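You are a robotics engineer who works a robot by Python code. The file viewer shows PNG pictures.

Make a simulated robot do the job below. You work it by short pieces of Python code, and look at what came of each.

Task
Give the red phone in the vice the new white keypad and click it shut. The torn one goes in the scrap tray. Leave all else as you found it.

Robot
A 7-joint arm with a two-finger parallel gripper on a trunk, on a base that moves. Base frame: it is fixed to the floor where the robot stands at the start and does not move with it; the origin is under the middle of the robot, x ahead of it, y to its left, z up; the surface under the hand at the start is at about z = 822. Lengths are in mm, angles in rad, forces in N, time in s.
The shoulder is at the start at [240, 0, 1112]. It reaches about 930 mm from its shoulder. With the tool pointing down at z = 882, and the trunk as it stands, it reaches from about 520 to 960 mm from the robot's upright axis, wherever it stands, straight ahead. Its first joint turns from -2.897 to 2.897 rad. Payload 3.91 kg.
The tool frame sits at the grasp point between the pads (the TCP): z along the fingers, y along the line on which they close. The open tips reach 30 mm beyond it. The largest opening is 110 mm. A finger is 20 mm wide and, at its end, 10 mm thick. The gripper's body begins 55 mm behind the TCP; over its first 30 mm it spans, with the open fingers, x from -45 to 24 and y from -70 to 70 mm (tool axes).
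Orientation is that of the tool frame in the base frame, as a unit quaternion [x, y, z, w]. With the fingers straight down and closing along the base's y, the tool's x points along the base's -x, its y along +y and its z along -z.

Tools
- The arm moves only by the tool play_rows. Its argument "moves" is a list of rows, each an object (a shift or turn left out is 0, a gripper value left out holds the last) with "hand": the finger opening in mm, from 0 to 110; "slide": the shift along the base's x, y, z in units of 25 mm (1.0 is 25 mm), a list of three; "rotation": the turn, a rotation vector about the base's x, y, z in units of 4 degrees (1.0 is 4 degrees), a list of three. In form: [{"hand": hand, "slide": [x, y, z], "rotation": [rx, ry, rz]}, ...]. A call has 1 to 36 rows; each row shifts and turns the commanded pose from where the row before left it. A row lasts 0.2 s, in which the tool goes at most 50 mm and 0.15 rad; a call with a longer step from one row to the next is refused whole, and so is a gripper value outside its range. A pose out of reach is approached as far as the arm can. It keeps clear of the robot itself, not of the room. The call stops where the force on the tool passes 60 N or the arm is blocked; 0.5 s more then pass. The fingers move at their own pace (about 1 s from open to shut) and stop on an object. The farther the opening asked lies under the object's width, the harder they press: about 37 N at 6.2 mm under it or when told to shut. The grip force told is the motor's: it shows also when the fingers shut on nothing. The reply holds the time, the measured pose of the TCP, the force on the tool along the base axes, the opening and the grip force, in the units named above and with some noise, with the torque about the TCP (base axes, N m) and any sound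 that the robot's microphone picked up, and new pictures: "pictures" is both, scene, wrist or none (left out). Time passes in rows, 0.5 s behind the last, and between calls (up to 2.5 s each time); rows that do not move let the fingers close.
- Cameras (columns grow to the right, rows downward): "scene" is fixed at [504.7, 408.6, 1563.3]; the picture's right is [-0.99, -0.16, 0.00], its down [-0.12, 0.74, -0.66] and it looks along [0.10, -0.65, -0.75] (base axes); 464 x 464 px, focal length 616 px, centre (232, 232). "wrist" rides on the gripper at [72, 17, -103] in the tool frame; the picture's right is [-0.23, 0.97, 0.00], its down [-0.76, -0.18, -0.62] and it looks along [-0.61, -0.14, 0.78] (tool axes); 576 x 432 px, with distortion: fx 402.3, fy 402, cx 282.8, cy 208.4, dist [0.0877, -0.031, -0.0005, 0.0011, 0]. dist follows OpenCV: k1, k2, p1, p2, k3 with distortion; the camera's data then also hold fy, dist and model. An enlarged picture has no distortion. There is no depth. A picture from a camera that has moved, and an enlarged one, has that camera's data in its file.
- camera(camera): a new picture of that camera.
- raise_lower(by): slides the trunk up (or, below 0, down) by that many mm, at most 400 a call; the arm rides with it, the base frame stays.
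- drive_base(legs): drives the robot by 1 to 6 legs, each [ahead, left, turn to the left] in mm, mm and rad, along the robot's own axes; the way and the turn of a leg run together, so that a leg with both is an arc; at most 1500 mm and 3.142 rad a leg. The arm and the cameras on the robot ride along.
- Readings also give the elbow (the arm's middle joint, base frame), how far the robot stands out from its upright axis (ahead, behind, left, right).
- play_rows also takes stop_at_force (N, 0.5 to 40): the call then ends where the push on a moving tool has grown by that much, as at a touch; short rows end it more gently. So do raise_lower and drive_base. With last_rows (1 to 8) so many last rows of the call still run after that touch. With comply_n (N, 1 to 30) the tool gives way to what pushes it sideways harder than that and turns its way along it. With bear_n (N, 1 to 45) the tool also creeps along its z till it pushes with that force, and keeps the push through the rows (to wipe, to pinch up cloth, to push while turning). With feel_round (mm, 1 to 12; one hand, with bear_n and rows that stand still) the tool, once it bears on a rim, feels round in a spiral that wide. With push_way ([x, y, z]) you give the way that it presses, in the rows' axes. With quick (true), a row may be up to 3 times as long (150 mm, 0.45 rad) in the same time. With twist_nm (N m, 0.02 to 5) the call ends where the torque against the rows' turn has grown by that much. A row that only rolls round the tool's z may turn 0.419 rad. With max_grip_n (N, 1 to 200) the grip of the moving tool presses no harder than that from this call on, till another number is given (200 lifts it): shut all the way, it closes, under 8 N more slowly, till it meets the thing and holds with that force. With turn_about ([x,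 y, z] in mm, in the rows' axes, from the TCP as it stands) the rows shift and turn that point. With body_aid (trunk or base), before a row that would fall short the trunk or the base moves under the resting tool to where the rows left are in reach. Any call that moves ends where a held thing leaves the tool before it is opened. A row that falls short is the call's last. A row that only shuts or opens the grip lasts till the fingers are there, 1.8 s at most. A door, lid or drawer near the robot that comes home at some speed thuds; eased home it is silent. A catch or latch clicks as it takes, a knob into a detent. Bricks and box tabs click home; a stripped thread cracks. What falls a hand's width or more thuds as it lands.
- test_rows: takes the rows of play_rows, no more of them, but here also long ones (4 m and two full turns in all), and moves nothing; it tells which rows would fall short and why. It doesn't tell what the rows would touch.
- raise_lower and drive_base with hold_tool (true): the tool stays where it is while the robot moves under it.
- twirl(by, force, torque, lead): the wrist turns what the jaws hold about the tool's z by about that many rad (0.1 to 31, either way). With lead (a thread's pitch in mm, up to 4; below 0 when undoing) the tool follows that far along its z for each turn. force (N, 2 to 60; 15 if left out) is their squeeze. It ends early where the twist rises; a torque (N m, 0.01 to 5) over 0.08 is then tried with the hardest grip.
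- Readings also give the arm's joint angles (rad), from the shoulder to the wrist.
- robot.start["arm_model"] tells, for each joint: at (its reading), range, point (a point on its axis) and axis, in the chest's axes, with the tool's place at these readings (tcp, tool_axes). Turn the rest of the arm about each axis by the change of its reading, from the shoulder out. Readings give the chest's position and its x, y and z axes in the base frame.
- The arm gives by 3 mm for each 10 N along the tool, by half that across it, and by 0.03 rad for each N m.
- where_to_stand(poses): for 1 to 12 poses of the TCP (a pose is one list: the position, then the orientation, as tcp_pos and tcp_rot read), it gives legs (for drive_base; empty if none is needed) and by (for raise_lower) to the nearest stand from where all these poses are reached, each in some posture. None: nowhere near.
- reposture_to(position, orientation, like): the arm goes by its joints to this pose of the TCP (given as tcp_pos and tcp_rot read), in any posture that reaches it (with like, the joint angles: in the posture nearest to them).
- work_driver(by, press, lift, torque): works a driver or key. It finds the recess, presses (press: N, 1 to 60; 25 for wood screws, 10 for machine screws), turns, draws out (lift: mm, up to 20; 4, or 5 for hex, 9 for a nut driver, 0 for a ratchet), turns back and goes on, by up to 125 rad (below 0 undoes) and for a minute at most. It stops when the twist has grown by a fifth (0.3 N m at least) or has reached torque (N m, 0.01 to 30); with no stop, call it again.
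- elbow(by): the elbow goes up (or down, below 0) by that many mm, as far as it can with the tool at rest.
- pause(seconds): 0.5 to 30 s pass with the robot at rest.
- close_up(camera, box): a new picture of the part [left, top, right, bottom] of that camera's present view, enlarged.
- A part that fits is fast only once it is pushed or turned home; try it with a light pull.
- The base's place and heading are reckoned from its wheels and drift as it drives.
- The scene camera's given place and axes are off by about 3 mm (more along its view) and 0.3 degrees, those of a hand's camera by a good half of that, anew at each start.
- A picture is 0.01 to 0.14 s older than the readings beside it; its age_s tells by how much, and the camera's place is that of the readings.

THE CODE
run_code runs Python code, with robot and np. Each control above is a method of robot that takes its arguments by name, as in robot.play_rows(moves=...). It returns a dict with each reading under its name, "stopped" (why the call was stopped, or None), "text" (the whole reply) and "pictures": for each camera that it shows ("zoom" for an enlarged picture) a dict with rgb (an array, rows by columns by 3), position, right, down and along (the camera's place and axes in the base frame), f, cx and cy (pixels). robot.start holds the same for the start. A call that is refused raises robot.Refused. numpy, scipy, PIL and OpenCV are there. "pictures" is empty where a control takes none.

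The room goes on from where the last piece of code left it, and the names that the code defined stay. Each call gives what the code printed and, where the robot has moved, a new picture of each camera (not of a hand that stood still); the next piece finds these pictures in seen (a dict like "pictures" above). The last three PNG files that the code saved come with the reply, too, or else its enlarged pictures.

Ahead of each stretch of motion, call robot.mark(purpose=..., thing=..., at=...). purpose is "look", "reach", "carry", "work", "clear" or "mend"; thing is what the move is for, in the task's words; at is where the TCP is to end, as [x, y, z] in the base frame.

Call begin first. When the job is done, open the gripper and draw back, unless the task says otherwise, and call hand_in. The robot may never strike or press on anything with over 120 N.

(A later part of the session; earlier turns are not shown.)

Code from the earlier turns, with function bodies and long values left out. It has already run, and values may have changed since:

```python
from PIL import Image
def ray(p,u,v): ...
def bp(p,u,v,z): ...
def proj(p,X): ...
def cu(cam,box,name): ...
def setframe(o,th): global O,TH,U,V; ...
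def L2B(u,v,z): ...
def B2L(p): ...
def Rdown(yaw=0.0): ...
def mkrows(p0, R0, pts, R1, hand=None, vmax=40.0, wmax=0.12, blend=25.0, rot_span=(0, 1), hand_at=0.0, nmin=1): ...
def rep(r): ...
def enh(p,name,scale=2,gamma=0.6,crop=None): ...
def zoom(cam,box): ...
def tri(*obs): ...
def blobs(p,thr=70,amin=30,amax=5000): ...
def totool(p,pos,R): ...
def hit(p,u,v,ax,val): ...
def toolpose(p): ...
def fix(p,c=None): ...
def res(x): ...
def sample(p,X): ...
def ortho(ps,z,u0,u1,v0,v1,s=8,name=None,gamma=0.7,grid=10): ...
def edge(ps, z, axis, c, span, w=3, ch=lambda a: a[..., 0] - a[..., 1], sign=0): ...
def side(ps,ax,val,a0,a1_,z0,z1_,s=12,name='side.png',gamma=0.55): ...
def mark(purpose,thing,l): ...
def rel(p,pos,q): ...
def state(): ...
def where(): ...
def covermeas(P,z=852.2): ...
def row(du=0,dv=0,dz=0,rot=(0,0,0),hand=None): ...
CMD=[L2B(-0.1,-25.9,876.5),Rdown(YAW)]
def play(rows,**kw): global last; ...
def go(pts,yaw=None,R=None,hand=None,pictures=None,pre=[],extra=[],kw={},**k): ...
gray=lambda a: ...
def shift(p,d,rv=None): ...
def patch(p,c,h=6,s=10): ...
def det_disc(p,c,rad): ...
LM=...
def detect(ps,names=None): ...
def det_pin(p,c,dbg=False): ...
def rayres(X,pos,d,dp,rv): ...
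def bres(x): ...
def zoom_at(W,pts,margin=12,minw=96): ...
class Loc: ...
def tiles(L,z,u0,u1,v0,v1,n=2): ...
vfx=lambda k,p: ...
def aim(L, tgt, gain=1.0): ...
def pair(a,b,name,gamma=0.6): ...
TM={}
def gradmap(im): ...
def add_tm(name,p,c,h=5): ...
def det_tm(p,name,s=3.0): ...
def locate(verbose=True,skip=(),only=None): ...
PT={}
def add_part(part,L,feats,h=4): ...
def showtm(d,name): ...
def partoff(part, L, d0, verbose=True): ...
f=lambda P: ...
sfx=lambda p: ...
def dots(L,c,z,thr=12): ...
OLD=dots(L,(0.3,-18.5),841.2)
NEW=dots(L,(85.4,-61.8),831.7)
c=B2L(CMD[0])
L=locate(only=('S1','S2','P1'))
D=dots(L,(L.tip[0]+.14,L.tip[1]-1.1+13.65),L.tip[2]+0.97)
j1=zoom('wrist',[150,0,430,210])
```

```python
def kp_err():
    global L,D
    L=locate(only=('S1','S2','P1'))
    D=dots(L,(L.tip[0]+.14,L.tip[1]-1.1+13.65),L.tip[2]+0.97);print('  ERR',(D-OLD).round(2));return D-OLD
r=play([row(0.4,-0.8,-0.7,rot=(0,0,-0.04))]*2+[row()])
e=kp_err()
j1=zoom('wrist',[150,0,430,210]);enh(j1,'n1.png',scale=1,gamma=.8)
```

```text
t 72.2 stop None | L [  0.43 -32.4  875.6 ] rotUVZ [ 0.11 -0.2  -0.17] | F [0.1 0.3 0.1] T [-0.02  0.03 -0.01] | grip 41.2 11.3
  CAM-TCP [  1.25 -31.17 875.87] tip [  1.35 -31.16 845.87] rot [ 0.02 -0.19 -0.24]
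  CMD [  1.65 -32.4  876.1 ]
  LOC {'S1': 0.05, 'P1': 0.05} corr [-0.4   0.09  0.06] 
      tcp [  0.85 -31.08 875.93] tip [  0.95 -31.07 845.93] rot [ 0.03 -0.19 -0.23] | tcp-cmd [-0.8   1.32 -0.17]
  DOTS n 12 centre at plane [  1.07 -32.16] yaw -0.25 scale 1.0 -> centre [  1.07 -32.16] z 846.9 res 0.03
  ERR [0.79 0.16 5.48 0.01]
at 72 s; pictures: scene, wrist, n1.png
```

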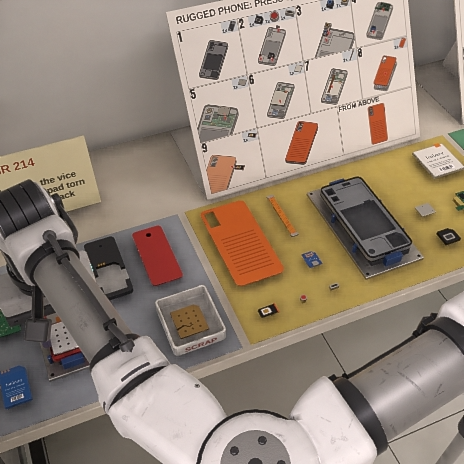

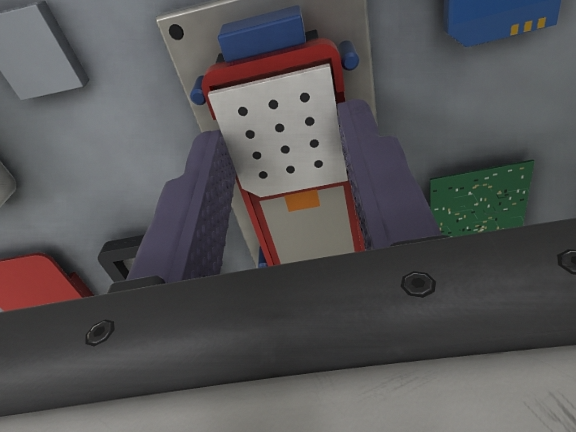

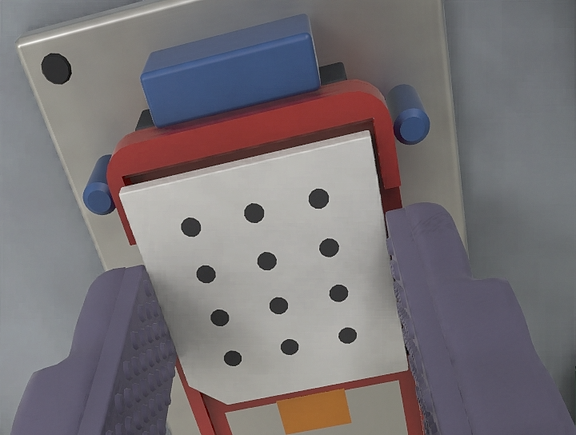

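```python
r=play([row(-0.6,-0.1,-0.3),row(0,0,-0.6),row(0,0,-0.6),row()],stop_at_force=4)
e=kp_err()
j1=zoom('wrist',[150,0,430,210]);enh(j1,'n1.png',scale=1,gamma=.8)
```

```text
t 73.2 stop None | L [ -0.35 -34.26 875.2 ] rotUVZ [ 0.11 -0.2  -0.17] | F [ 0.3 -0.2  0. ] T [ 0.04  0.01 -0.01] | grip 41.2 12.4
  CAM-TCP [  0.07 -33.53 875.47] tip [  0.24 -33.49 845.47] rot [ 0.07 -0.32 -0.22]
  CMD [  1.05 -32.5  874.6 ]
  LOC {'S1': 0.03, 'P1': 0.02} corr [ 0.24  1.39 -0.72] 
      tcp [  0.31 -32.13 874.75] tip [  0.47 -32.1  844.75] rot [ 0.07 -0.32 -0.22] | tcp-cmd [-0.74  0.37  0.15]
  DOTS n 12 centre at plane [  0.61 -33.19] yaw -0.2 scale 1.0003 -> centre [  0.61 -33.21] z 845.76 res 0.05
  ERR [ 0.32 -0.9   4.34  0.05]
at 73 s; pictures: scene, wrist, n1.png
```

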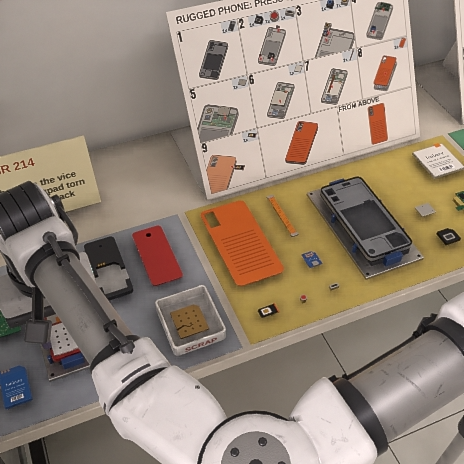

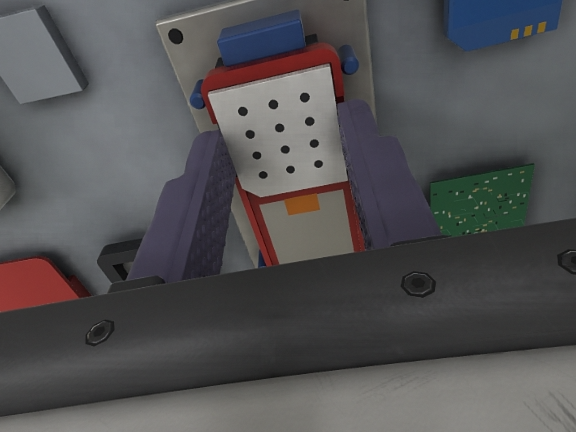

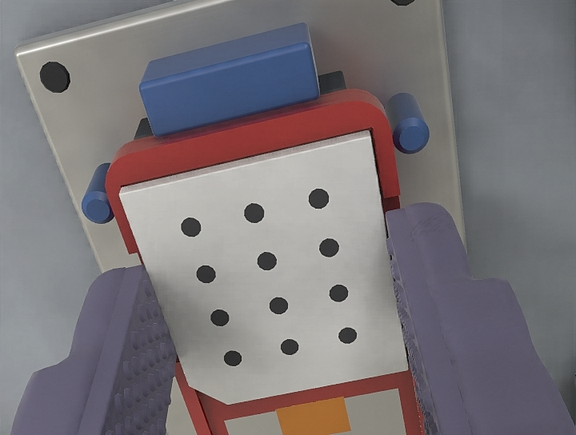

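```python
r=play([row(-0.25,0.8,-0.2),row(0,0,-0.5),row(0,0,-0.8)]+[row(0,0,-1)]*5,stop_at_force=3)
e=kp_err()
j1=zoom('wrist',[150,0,430,210]);enh(j1,'n1.png',scale=2,gamma=.8)
```

```text
t 74.8 stop stopped in row 5: the force on the tool changed by as much as was asked; the commanded pose now lies on the row's line, as far along as the tool got | L [  0.01 -31.56 876.4 ] rotUVZ [ 0.16 -0.04 -0.17] | F [-0.7 -0.9  0.6] T [ 0.02 -0.04 -0.02] | grip 41.2 12.6
    stopped in row 5: the force on the tool changed by as much as was asked; the commanded pose now lies on the row's line, as far along as the tool got
  CAM-TCP [  1.05 -31.2  874.75] tip [  1.15 -31.16 844.75] rot [ 0.09 -0.2  -0.16]
  CMD [  0.8  -31.7  875.58]
  LOC {'S1': 0.01, 'P1': 0.02} corr [-0.4  -0.27 -0.15] 
      tcp [  0.64 -31.48 874.61] tip [  0.75 -31.43 844.61] rot [ 0.09 -0.2  -0.16] | tcp-cmd [-0.16  0.22 -0.97]
  DOTS n 12 centre at plane [  0.88 -32.51] yaw -0.17 scale 1.0009 -> centre [  0.87 -32.58] z 845.7 res 0.05
  ERR [ 0.58 -0.26  4.28  0.08]
at 75 s; pictures: scene, wrist, n1.png
```

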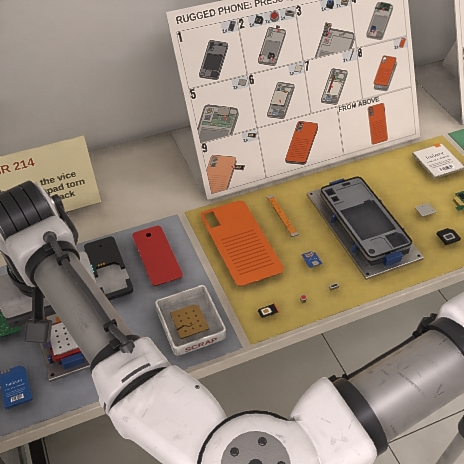

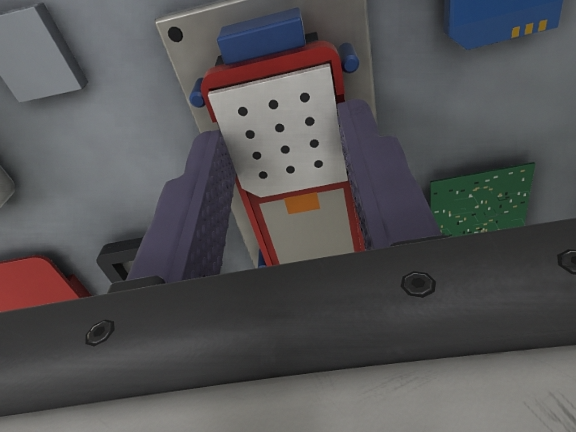

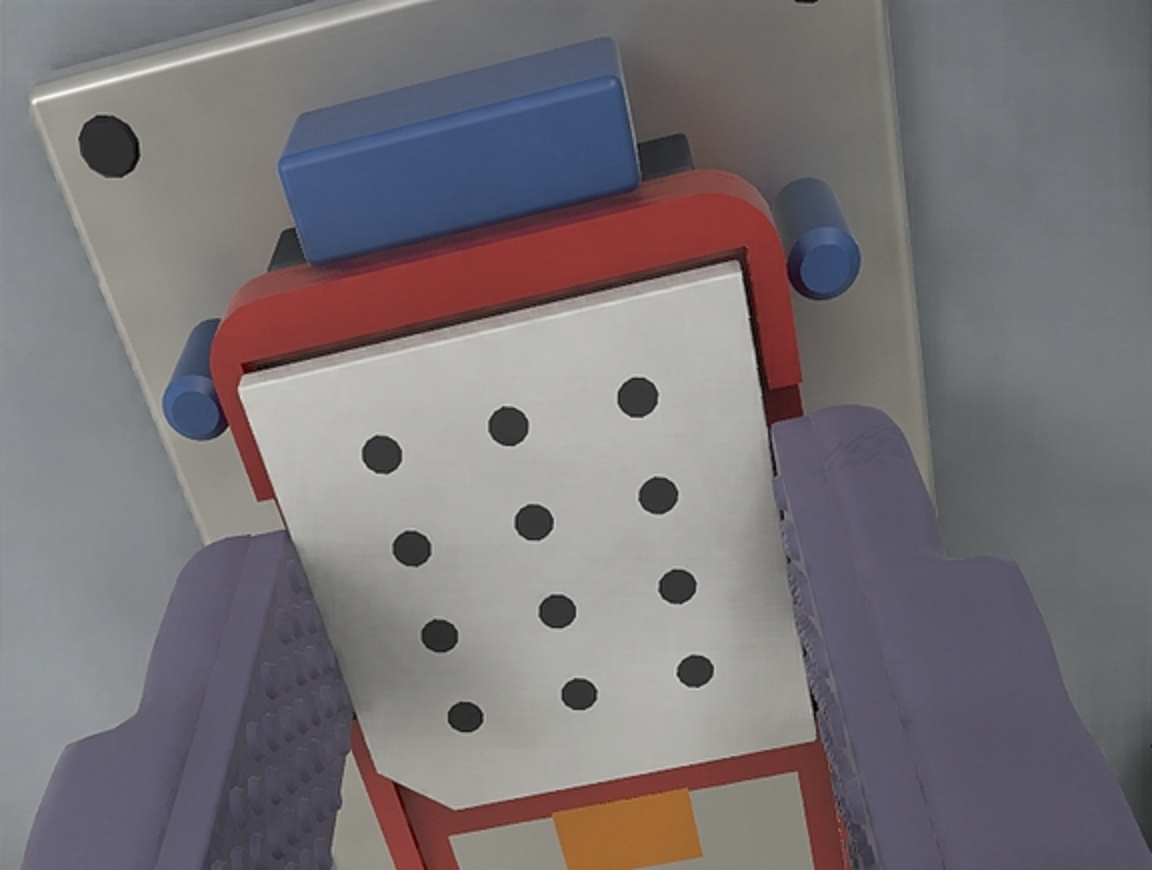

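```python
CMD[0][2]=L.tcp[2]
r=play([row(-0.4,0.1,-0.3),row(-0.4,0.1,-0.2),row(0,0,-0.3),row(0,0,-0.7)]+[row(0,0,-1)]*5,stop_at_force=3)
e=kp_err()
j1=zoom('wrist',[150,0,430,210]);enh(j1,'n1.png',scale=2,gamma=.8)
```

```text
t 77.0 stop stopped in row 9: the force on the tool changed by as much as was asked; the commanded pose now lies on the row's line, as far along as the tool got | L [ -1.58 -32.81 870.1 ] rotUVZ [ 0.11 -0.2  -0.17] | F [0.2 0.8 0.7] T [0.01 0.   0.02] | grip 41.2 13.2
    stopped in row 9: the force on the tool changed by as much as was asked; the commanded pose now lies on the row's line, as far along as the tool got
  CAM-TCP [  0.36 -32.04 870.42] tip [  0.51 -32.07 840.42] rot [-0.04 -0.3  -0.22]
  CMD [ -0.   -31.5  870.26]
  LOC {'S1': 0.04, 'P1': 0.04} corr [-0.67  1.13 -0.2 ] 
      tcp [ -0.31 -30.91 870.22] tip [ -0.16 -30.93 840.22] rot [-0.04 -0.3  -0.22] | tcp-cmd [-0.31  0.59 -0.04]
  DOTS n 12 centre at plane [ -0.01 -32.  ] yaw -0.2 scale 1.0007 -> centre [ -0.03 -32.05] z 841.29 res 0.06
  ERR [-0.31  0.26 -0.13  0.06]
at 77 s; pictures: scene, wrist, n1.png
```

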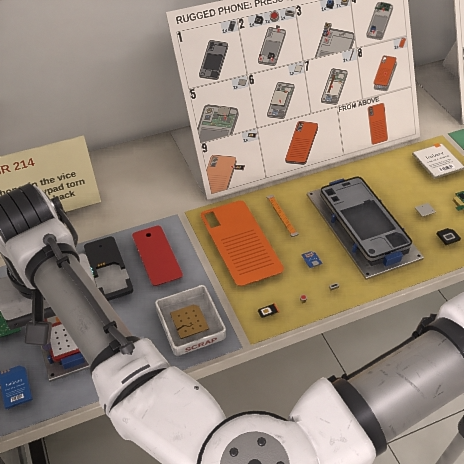

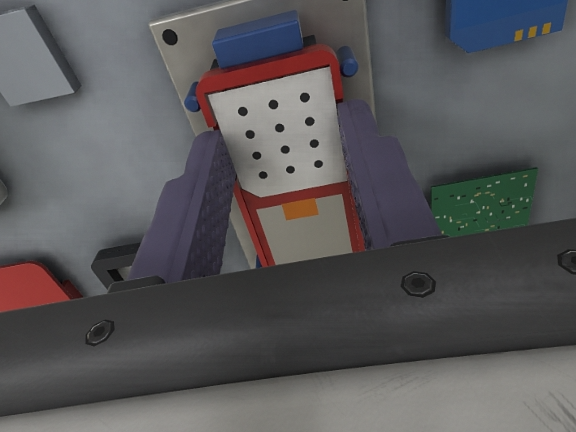

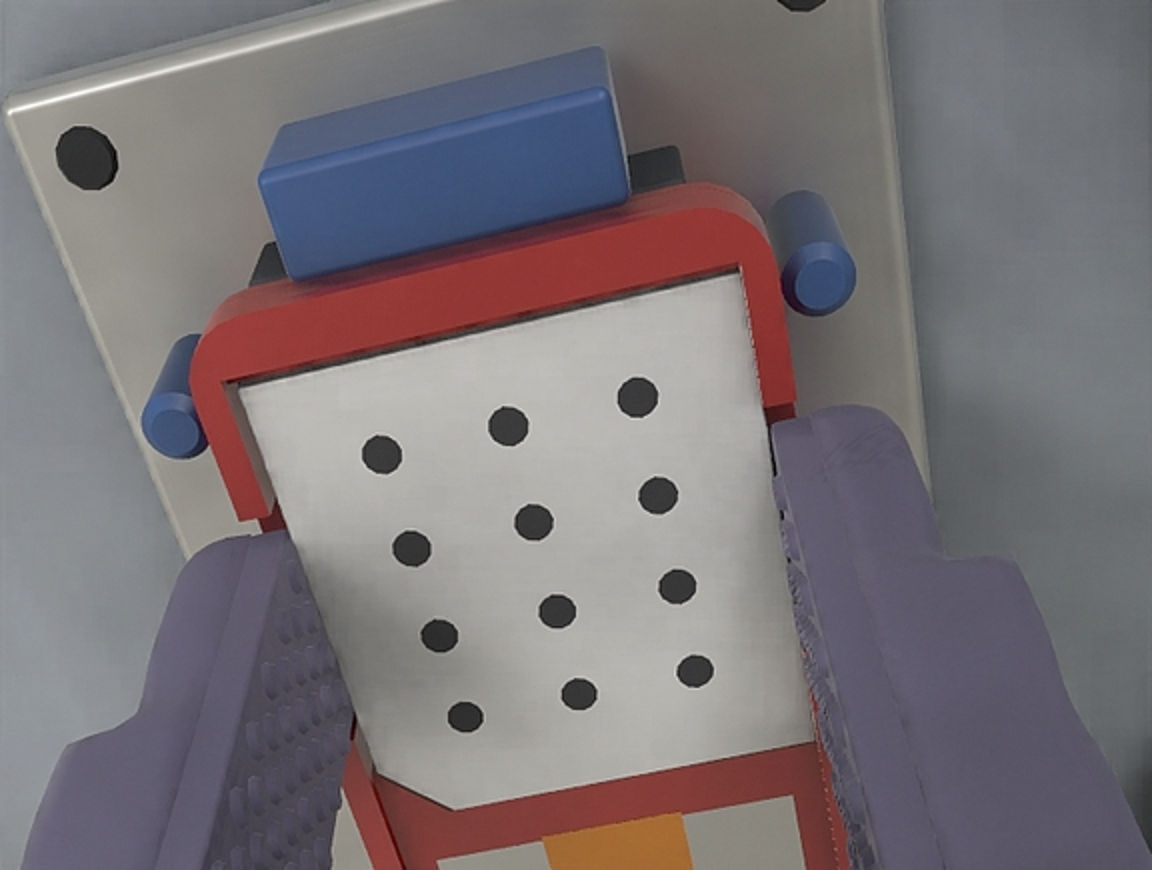

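```python
mark('clear','new white keypad',(0,-31.5,888))
r=play([row(hand=50),row(0,0,5),row(0,0,13)])
L=locate(only=('S1','S2','P1'));D=dots(L,(0,-18.4),841.3);print('ERR',D-OLD)
j1=zoom('wrist',[150,0,430,210])
assert abs((D-OLD)[2])<0.8
mark('reach','circuit board of the red phone',(-76.7,87.8,860.5))
r=go([(0,-31.5,894),(-76.6,87.8,894),(-76.6,87.8,868)],hand=35,hand_at=0.1,vmax=30,blend=18,extra=[row()])
L=locate(only=('S3',))
def partpose(part,L,d0):
    C=[];X=[]
    for n,(c,h,g,im) in PT[part].items():
        TM['_']=(c+np.array(d0),h,g,im); zp=L.zoom([TM['_'][0]],minw=120); x=det_tm(zp,'_'); TM.pop('_')
        if x is not None: C.append(c);X.append(x[0])
    C=np.array(C);X=np.array(X);ref=complex(*PREF[part])
    G=C[:,0]+1j*C[:,1]-ref;Y=X[:,0]+1j*X[:,1]
    a,b=np.linalg.lstsq(np.stack([G,np.ones(len(G))],1),Y,rcond=None)[0]
    cam=B2L(L.W['position']);z=X[0,2];zz=cam[2]-(cam[2]-z)/abs(a);cen=cam[:2]+(np.array([b.real,b.imag])-cam[:2])/abs(a)
    out=np.r_[cen-PREF[part],zz-C[0,2],np.rad2deg(np.angle(a))]
    print('  PART',part,'n',len(G),'at plane',np.round([(b-ref).real,(b-ref).imag],2),'free (du,dv,dz,yaw)',out.round(2),'res',np.abs(a*G+b-Y).max().round(2))
    return out,np.array([(b-ref).real,(b-ref).imag])
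PREF={'board':(0.4,-3.8),'frame':(0.4,-3.8)}
bo,_=partpose('board',L,(-76.9,69.95,-15.5))
j2=zoom('wrist',[150,0,430,210]);pair(j1,j2,'j.png')
```

```text
t 78.4 stop None | L [ -1.54 -32.95 888.3 ] rotUVZ [ 0.16 -0.04 -0.17] | F [0.4 0.2 0.2] T [ 0.    0.   -0.02] | grip 50.6 0.1
  CAM-TCP [  0.11 -31.48 888.18] tip [  0.2  -31.46 858.18] rot [ 0.04 -0.16 -0.13]
  CMD [ -0.   -31.5  888.26]
  LOC {'S1': 0.01, 'P1': 0.01} corr [-0.5   0.53 -0.16] 
      tcp [ -0.39 -30.95 888.02] tip [ -0.31 -30.93 858.02] rot [ 0.04 -0.15 -0.13] | tcp-cmd [-0.39  0.55 -0.24]
  DOTS n 12 centre at plane [ -0.02 -32.02] yaw -0.18 scale 0.9997 -> centre [ -0.02 -32.  ] z 841.25 res 0.01
ERR [-0.304  0.318 -0.163  0.069]
t 80.4 stop None | L [-79.12  87.54 869.3 ] rotUVZ [ 0.32 -0.34 -0.22] | F [-0.4  0.5 -0.1] T [-0.   -0.02 -0.02] | grip 34.8 0.1
  CAM-TCP [-78.7   88.18 868.32] tip [-78.51  88.32 838.32] rot [ 0.26 -0.36 -0.18]
  CMD [-76.6  87.8 868. ]
  LOC {'S3': 0.01} corr [0.53 0.71 0.44] 
      tcp [-78.17  88.9  868.76] tip [-77.98  89.03 838.76] rot [ 0.26 -0.37 -0.18] | tcp-cmd [-1.57  1.1   0.76]
  PART board n 4 at plane [-77.16  69.9 ] free (du,dv,dz,yaw) [-77.26  69.61 -14.65  -0.02] res 0.01
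at 80 s; pictures: scene, wrist, j.png
```

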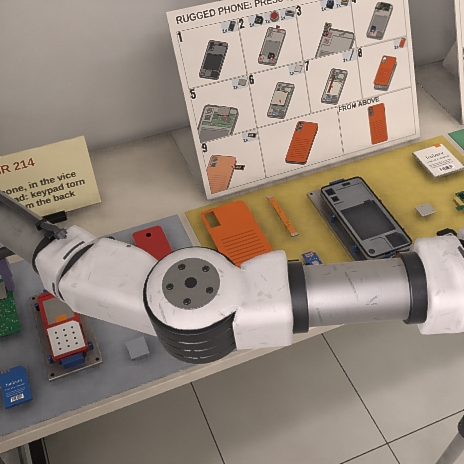

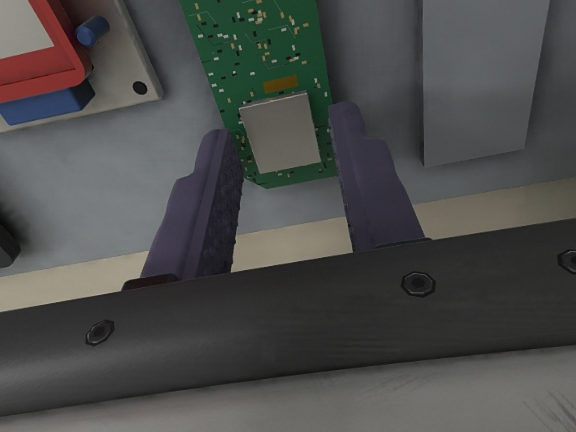

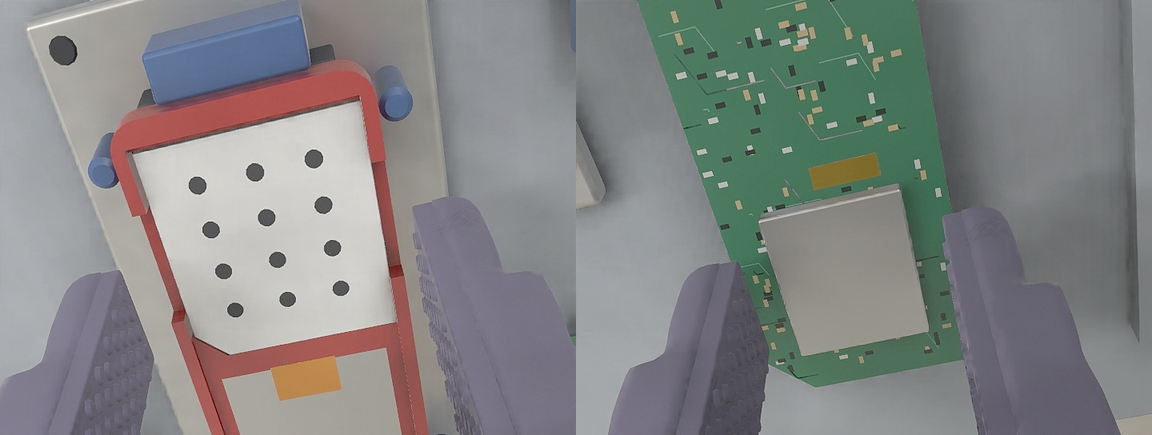

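```python
r=go([aim(L,np.array([0.22,17.8,875.9])+bo[:3],0.7)],vmax=3,extra=[row()],kw=dict(stop_at_force=3))
L=locate(only=('S3',))
bo,_=partpose('board',L,(-76.9,69.95,-15.));print('tool in board frame',np.r_[L.tip[:2],L.tcp[2]]-bo[:3])
j2=zoom('wrist',[150,0,430,210]);enh(j2,'n1.png',scale=1,gamma=.8)
```

```text
t 81.6 stop None | L [-77.27  87.11 862.5 ] rotUVZ [ 0.32 -0.34 -0.22] | F [ 0.1  0.1 -0.7] T [-0.03  0.01  0.03] | grip 34.8 0.2
  CAM-TCP [-76.28  87.75 861.63] tip [-76.07  87.84 831.63] rot [ 0.17 -0.41 -0.13]
  CMD [-76.08  86.55 860.72]
  LOC {'S3': 0.01} corr [-0.65  0.64 -0.07] 
      tcp [-76.94  88.39 861.55] tip [-76.72  88.48 831.56] rot [ 0.18 -0.41 -0.13] | tcp-cmd [-0.86  1.84  0.84]
  PART board n 4 at plane [-77.2   69.66] free (du,dv,dz,yaw) [-77.21  69.61 -14.88   0.04] res 0.01
tool in board frame [  0.491  18.865 876.435]
at 82 s; pictures: scene, wrist, n1.png
```

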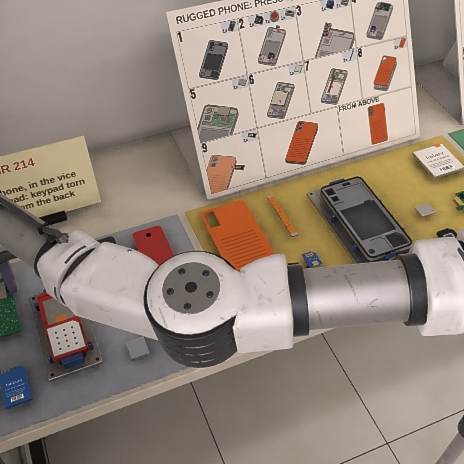

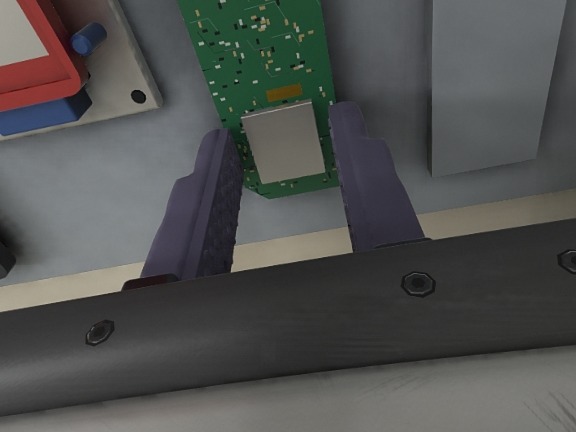

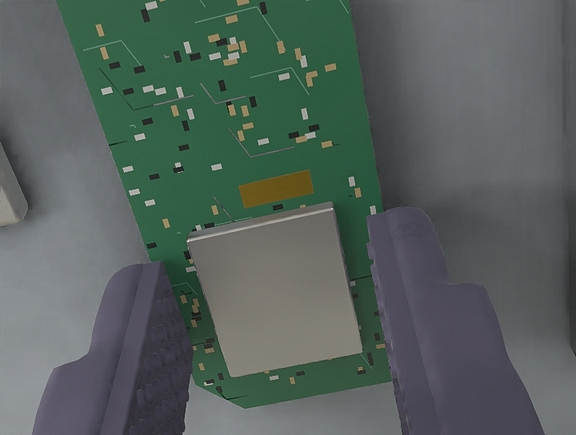

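```python
r=play([row(-0.2,-0.6,-0.5),row(hand=0),row(),row()],max_grip_n=25)
L=locate(only=('S3',))
bo,_=partpose('board',L,(-76.9,69.95,-15.));GB=np.r_[L.tip[:2],L.tcp[2]]-bo[:3];GBrot=L.rot.copy();print('tool in board frame',GB)
assert 24<r['grip_width']<26.5 and GB[2]<876.7
mark('carry','circuit board of the red phone',tuple(GB))
c=B2L(CMD[0]);t=GB+[0.7,-0.4,0]
r=go([(c[0],c[1],894),(t[0],t[1],894),(t[0],t[1],t[2]+4.5)],vmax=22,blend=14,extra=[row(),row()])
BL=('Jfr','Jfl','Dnl','Dnr','Fa','Fb')
def b_err():
    global L
    L=locate(only=BL)
    return partpose('board',L,np.r_[L.tip[:2],L.tcp[2]]-GB)
e,ep=b_err()
j2=zoom('wrist',[150,0,430,210]);enh(j2,'n1.png',scale=1,gamma=.8)
```

```text
t 83.5 stop None | L [-76.84  85.91 860.5 ] rotUVZ [ 0.32 -0.34 -0.22] | F [ 1.1 -0.2 -0.9] T [-0.01 -0.   -0.02] | grip 24.7 21.3
    mean force: [-0.04, -0.2, -0.1]
  CAM-TCP [-77.61  85.88 859.66] tip [-77.45  85.95 829.66] rot [ 0.14 -0.31 -0.26]
  CMD [-76.28  85.95 860.22]
  LOC {'S3': 0.01} corr [0.55 1.8  0.57] 
      tcp [-77.06  87.68 860.23] tip [-76.9   87.75 830.23] rot [ 0.14 -0.32 -0.26] | tcp-cmd [-0.78  1.73  0.01]
  PART board n 4 at plane [-77.19  69.84] free (du,dv,dz,yaw) [-77.2   69.8  -14.88  -0.05] res 0.01
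tool in board frame [  0.306  17.951 875.109]
t 85.8 stop None | L [  1.21  15.56 880.7 ] rotUVZ [ 0.32 -0.34 -0.22] | F [-0.5  0.4  0. ] T [-0.01  0.04  0.  ] | grip 24.7 21.3
    mean force: [0.22, -0.25, -0.22]
  CAM-TCP [  1.36  18.61 879.61] tip [  1.51  18.7  849.61] rot [ 0.19 -0.29 -0.15]
  CMD [  1.01  17.55 879.61]
  LOC {'Dnl': 0.02, 'Jfr': 0.04, 'Dnr': 0.01, 'Fa': 0.02, 'Fb': 0.01} corr [-0.41 -1.97  1.33] 
      tcp [  0.95  16.64 880.94] tip [  1.1   16.74 850.94] rot [ 0.18 -0.3  -0.14] | tcp-cmd [-0.06 -0.91  1.33]
  PART board n 4 at plane [ 0.84 -1.22] free (du,dv,dz,yaw) [ 0.84 -1.24  5.87  0.05] res 0.01
at 86 s; pictures: scene, wrist, n1.png
```

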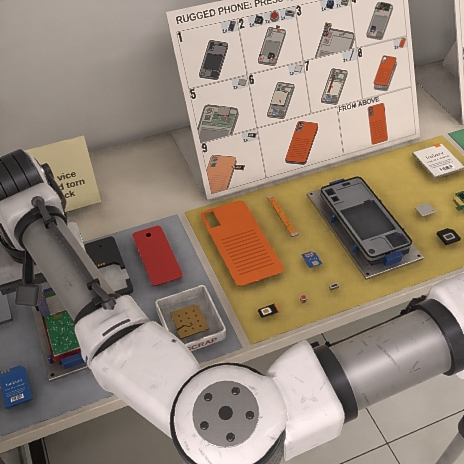

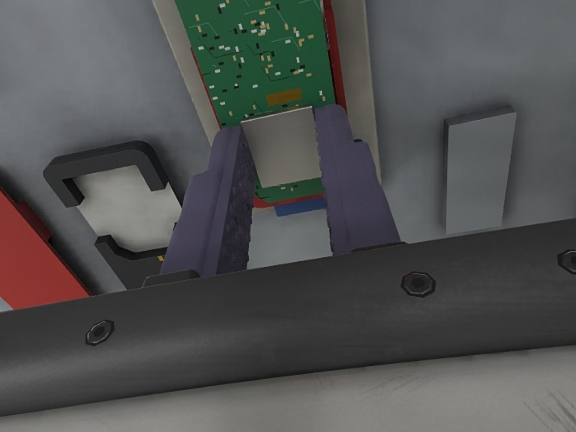

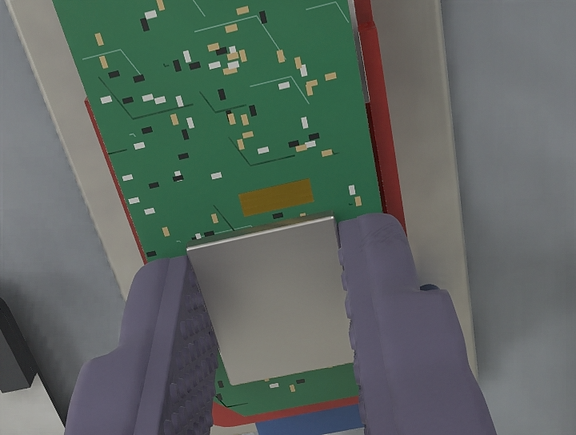

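```python
r=play([row(-0.4,0.55,-1.3),row(-0.35,0.5,-1.3),row(0,0,-0.9),row(0,0,-0.7),row()],stop_at_force=2.5)
e,ep=b_err()
j2=zoom('wrist',[150,0,430,210]);enh(j2,'n1.png',scale=1,gamma=.8)
```

```text
t 87.0 stop None | L [ -1.18  16.44 875.8 ] rotUVZ [ 0.32 -0.34 -0.22] | F [ 0.1  0.  -0.6] T [ 0.03 -0.02  0.  ] | grip 24.7 20.9
  CAM-TCP [ -0.27  17.73 876.24] tip [ -0.06  17.82 846.24] rot [ 0.18 -0.4  -0.15]
  CMD [  0.26  18.6  875.41]
  LOC {'Dnl': 0.03, 'Jfr': 0.02, 'Dnr': 0.05, 'Fa': 0.03, 'Fb': 0.04} corr [-0.1   0.51  0.43] 
      tcp [ -0.37  18.24 876.66] tip [ -0.15  18.33 846.67] rot [ 0.19 -0.39 -0.18] | tcp-cmd [-0.62 -0.36  1.26]
  PART board n 4 at plane [-0.42  0.38] free (du,dv,dz,yaw) [-0.43  0.36  1.6   0.01] res 0.01
at 87 s; pictures: scene, wrist, n1.png
```

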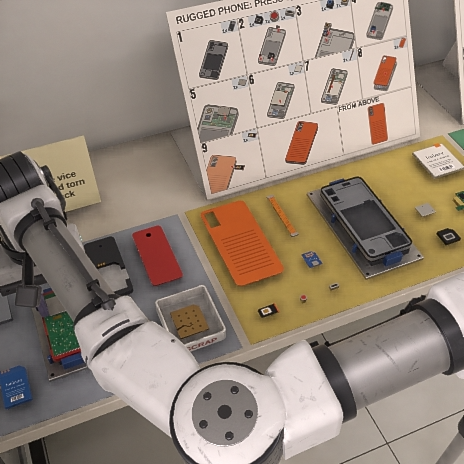

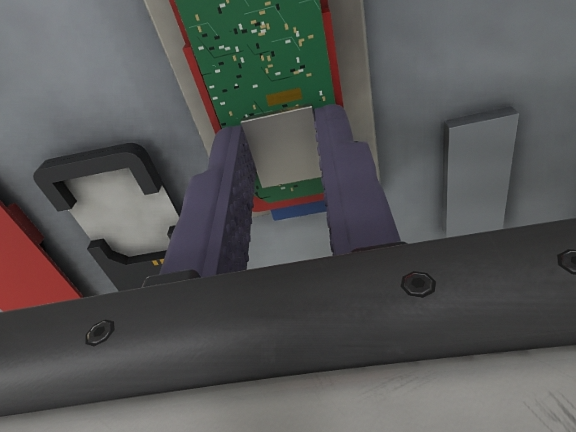

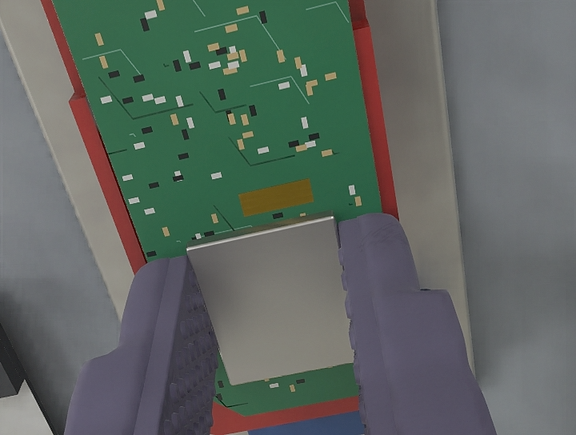

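```python
r=play([row(0.25,-0.2,-0.25),row(0.2,-0.15,-0.25),row(0,0,-0.4)]+[row(0,0,-0.6)]*4+[row()],stop_at_force=2.5)
e,ep=b_err()
j2=zoom('wrist',[150,0,430,230]);enh(j2,'n1.png',scale=1.5,gamma=.8)
f2=zoom('scene',[30,300,110,380]);enh(f2,'f2.png',scale=1.5)
```

```text
t 88.3 stop stopped in row 4: the force on the tool changed by as much as was asked; the commanded pose now lies on the row's line, as far along as the tool got | L [ -1.1   15.81 875.3 ] rotUVZ [ 0.22 -0.4  -0.17] | F [ 0.6  0.4 -0.4] T [ 0.02 -0.05 -0.04] | grip 24.7 21.2
    stopped in row 4: the force on the tool changed by as much as was asked; the commanded pose now lies on the row's line, as far along as the tool got
  CAM-TCP [ -0.49  18.36 876.3 ] tip [ -0.27  18.52 846.3 ] rot [ 0.31 -0.41 -0.22]
  CMD [  0.71  18.25 875.8 ]
  LOC {'Dnl': 0.05, 'Jfr': 0.04, 'Dnr': 0.03, 'Fa': 0.04, 'Fb': 0.02} corr [ 0.23 -0.91 -0.23] 
      tcp [ -0.26  17.44 876.06] tip [ -0.05  17.6  846.06] rot [ 0.3  -0.42 -0.2 ] | tcp-cmd [-0.97 -0.81  0.26]
  PART board n 4 at plane [-0.33 -0.35] free (du,dv,dz,yaw) [-0.35 -0.4   1.1  -0.02] res 0.02
at 88 s; pictures: scene, wrist, n1.png, f2.png
```

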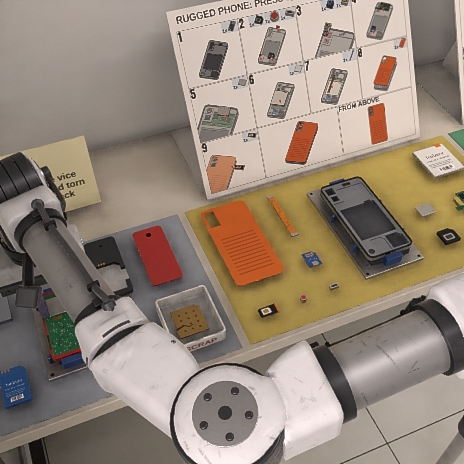

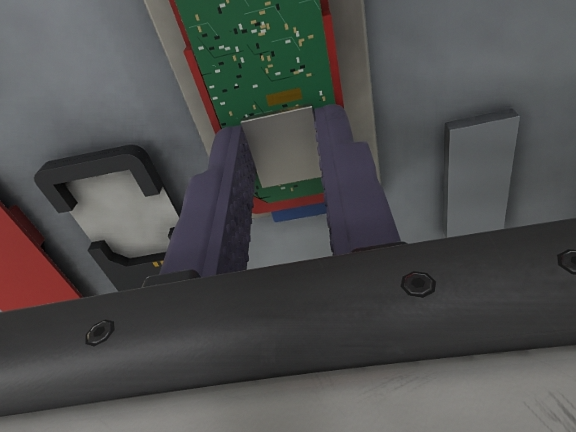

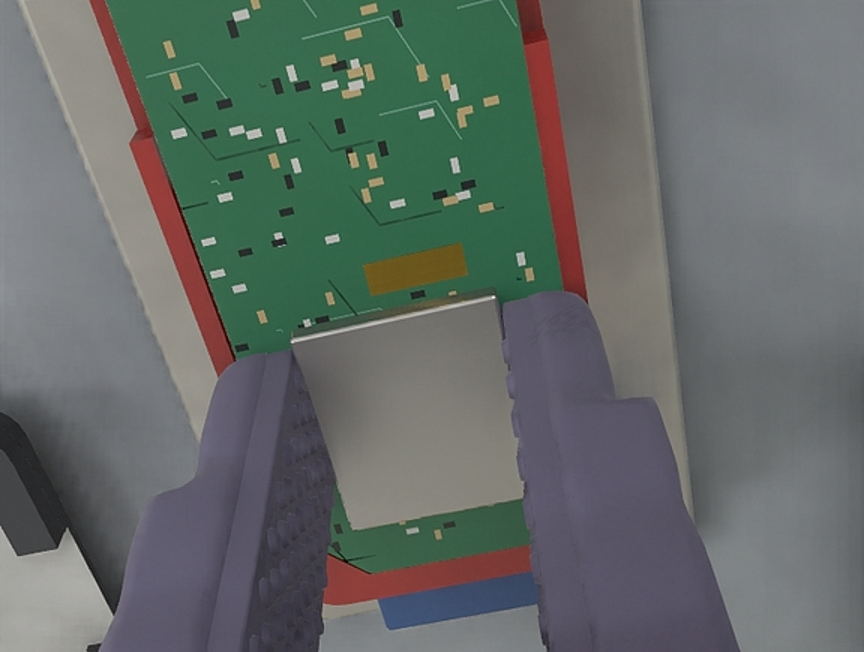

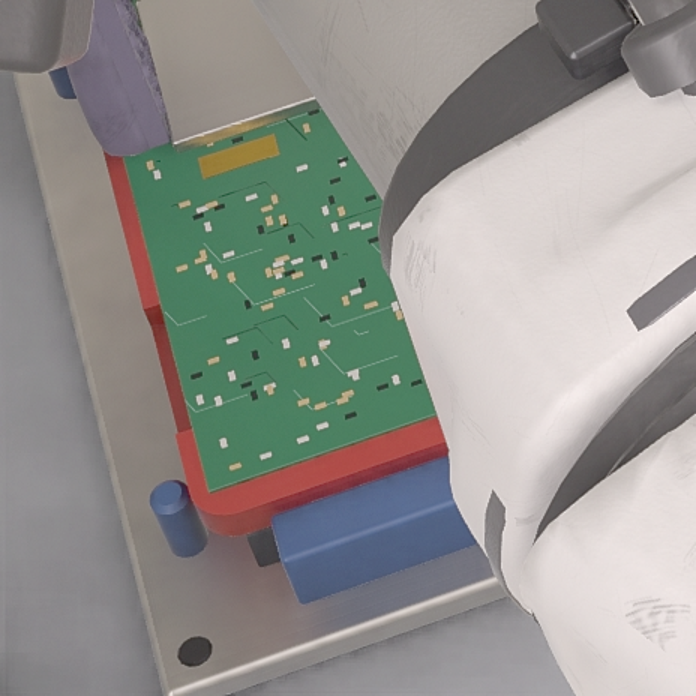

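```python
r=play([row(0.25,0.25,-0.1),row(0.2,0.2,-0.2),row(0,0,-0.3)]+[row(0,0,-0.5)]*4+[row()],stop_at_force=3)
e,ep=b_err()
j2=zoom('wrist',[150,0,430,230]);enh(j2,'n1.png',scale=1.5,gamma=.8)
f2=zoom('scene',[30,300,110,380]);enh(f2,'f2.png',scale=1.5)
```

```text
t 89.8 stop stopped in row 5: the force on the tool changed by as much as was asked; the commanded pose now lies on the row's line, as far along as the tool got | L [ -0.55  16.52 875.5 ] rotUVZ [ 0.11 -0.2  -0.17] | F [-0.7 -0.4  0.3] T [-0.04 -0.01  0.01] | grip 24.7 21.2
    stopped in row 5: the force on the tool changed by as much as was asked; the commanded pose now lies on the row's line, as far along as the tool got
  CAM-TCP [ -0.12  19.13 876.77] tip [  0.11  19.23 846.77] rot [ 0.2  -0.44 -0.18]
  CMD [  1.16  18.7  876.13]
  LOC {'Dnl': 0.02, 'Jfr': 0.03, 'Dnr': 0.06, 'Fa': 0.04, 'Fb': 0.02} corr [ 0.3  -0.84 -0.48] 
      tcp [  0.18  18.29 876.29] tip [  0.41  18.39 846.29] rot [ 0.19 -0.42 -0.22] | tcp-cmd [-0.98 -0.41  0.16]
  PART board n 4 at plane [0.11 0.42] free (du,dv,dz,yaw) [ 0.1   0.4   1.22 -0.04] res 0.0
at 90 s; pictures: scene, wrist, n1.png, f2.png
```

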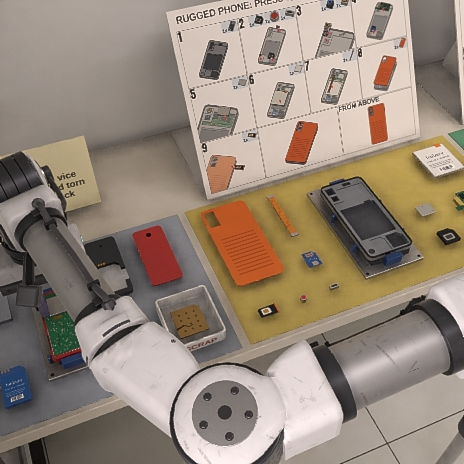

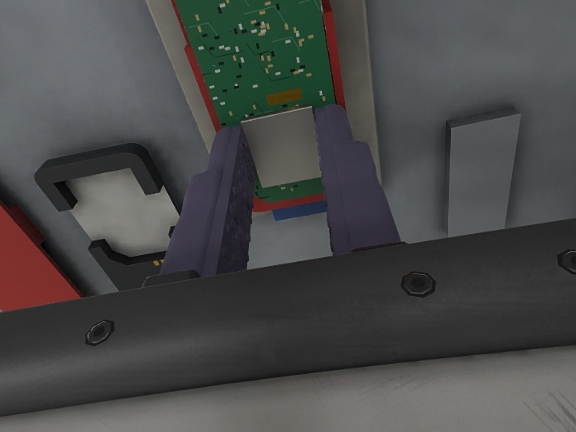

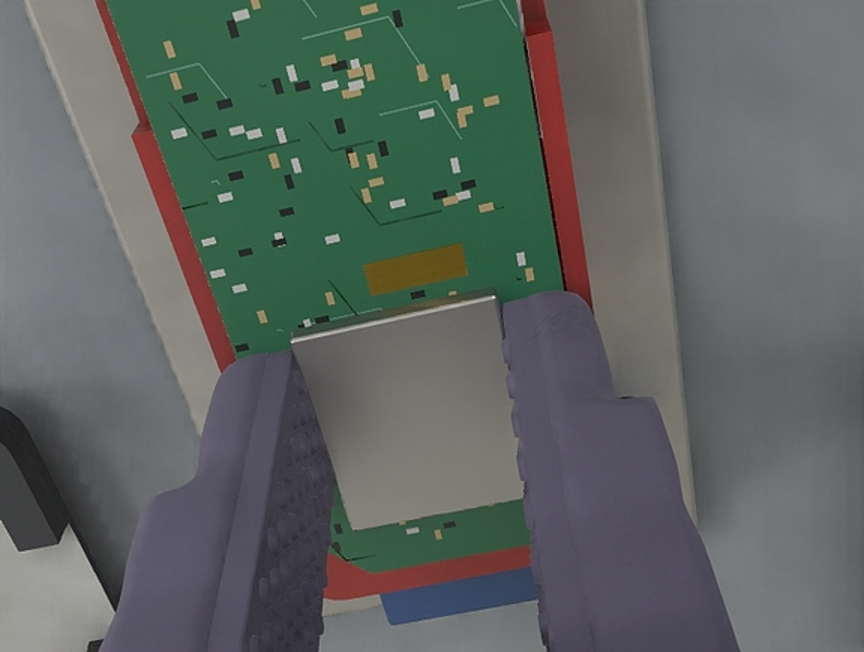

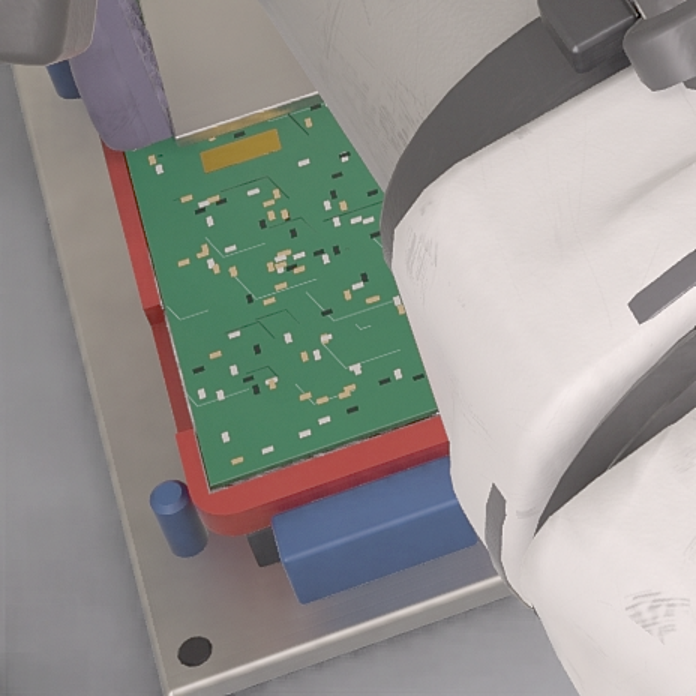

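```python
r=play([row(0,0,-0.7),row(0,-0.15,-0.1),row(-0.05,-0.2,0),row(-0.05,-0.2,0),row(0,-0.15,-0.1),row(0,0,-0.4),row(0,0,-0.5),row(),row()],stop_at_force=6)
e,ep=b_err()
j2=zoom('wrist',[150,0,430,230]);enh(j2,'n1.png',scale=1.5,gamma=.8)
f2=zoom('scene',[30,300,110,380]);enh(f2,'f2.png',scale=1.5)
```

```text
t 91.7 stop None | L [  0.97  17.47 876.7 ] rotUVZ [ 0.06 -0.1  -0.32] | F [-3.8  0.5  4.2] T [-0.04  0.03 -0.03] | grip 24.7 20.4
    mean force: [3.51, 0.98, 4.58]
  CAM-TCP [  1.44  18.51 875.76] tip [  1.56  18.6  845.76] rot [ 0.16 -0.22 -0.32]
  CMD [  1.06  18.   874.33]
  LOC {'Dnl': 0.06, 'Jfr': 0.02, 'Dnr': 0.01, 'Fa': 0.07, 'Fb': 0.01} corr [-0.66 -0.44  0.67] 
      tcp [  0.79  18.08 876.43] tip [  0.9   18.16 846.43] rot [ 0.16 -0.24 -0.26] | tcp-cmd [-0.27  0.08  2.09]
  PART board n 4 at plane [0.54 0.24] free (du,dv,dz,yaw) [ 0.54  0.25  1.31 -0.08] res 0.02
at 92 s; pictures: scene, wrist, n1.png, f2.png
```

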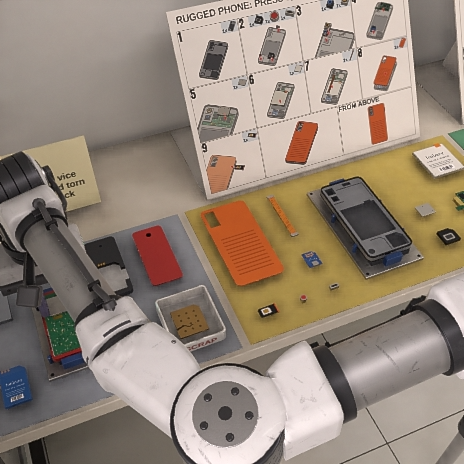

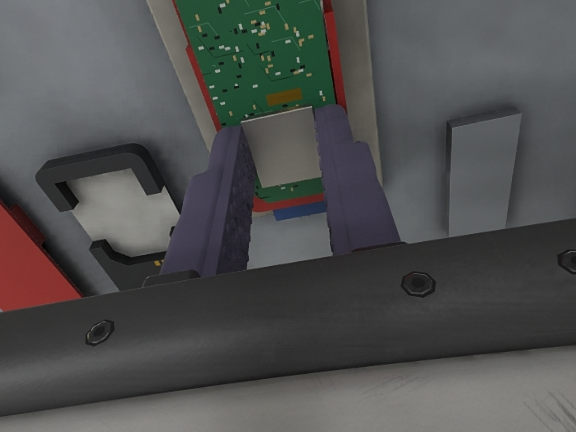

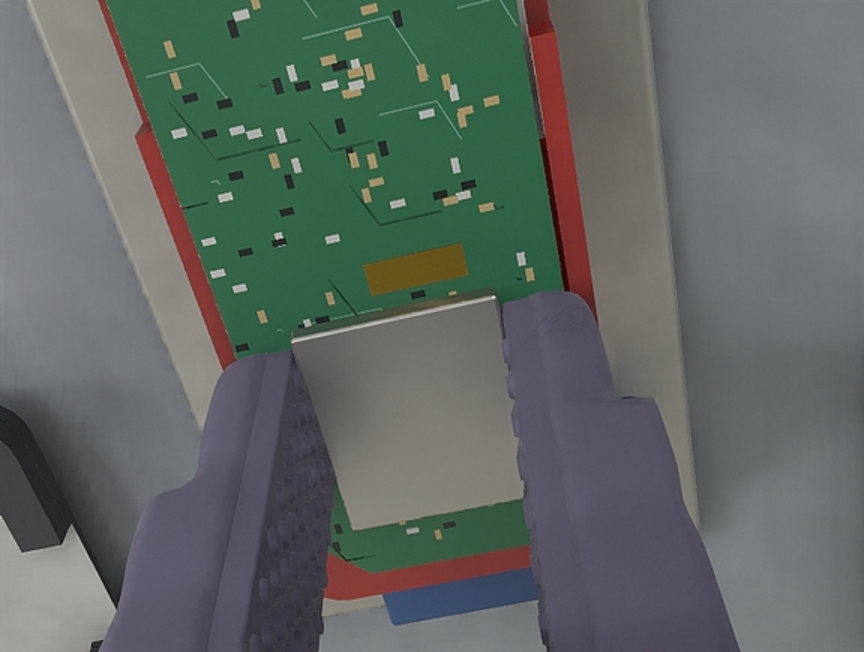

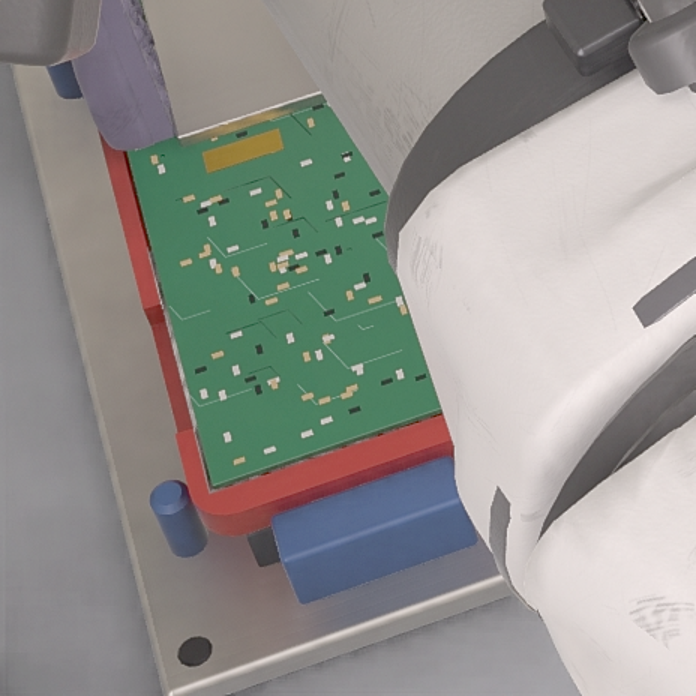

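```python
r=play([row(-0.6,0,0.6),row(-0.3,-0.1,0.1),row(-0.3,-0.1,0),row(),row()],stop_at_force=8)
e,ep=b_err()
j2=zoom('wrist',[150,0,430,230]);enh(j2,'n1.png',scale=1.5,gamma=.8)
f2=zoom('scene',[30,300,110,380]);enh(f2,'f2.png',scale=1.5)
```

```text
t 92.9 stop None | L [  0.83  17.43 876.6 ] rotUVZ [ 0.11 -0.2  -0.17] | F [-0.8 -0.8  3.3] T [-0.01 -0.02 -0.02] | grip 24.7 21.2
    mean force: [0.49, 0.73, 2.51]
  CAM-TCP [  1.32  18.53 875.65] tip [  1.49  18.59 845.65] rot [ 0.13 -0.33 -0.3 ]
  CMD [ -0.14  17.8  875.03]
  LOC {'Dnl': 0.06, 'Jfr': 0.03, 'Dnr': 0.0, 'Fa': 0.07, 'Fb': 0.02} corr [-0.69 -0.49  0.71] 
      tcp [  0.63  18.04 876.35] tip [  0.81  18.1  846.35] rot [ 0.13 -0.36 -0.24] | tcp-cmd [0.78 0.24 1.32]
  PART board n 4 at plane [0.47 0.18] free (du,dv,dz,yaw) [ 0.48  0.18  1.23 -0.07] res 0.01
at 93 s; pictures: scene, wrist, n1.png, f2.png
```

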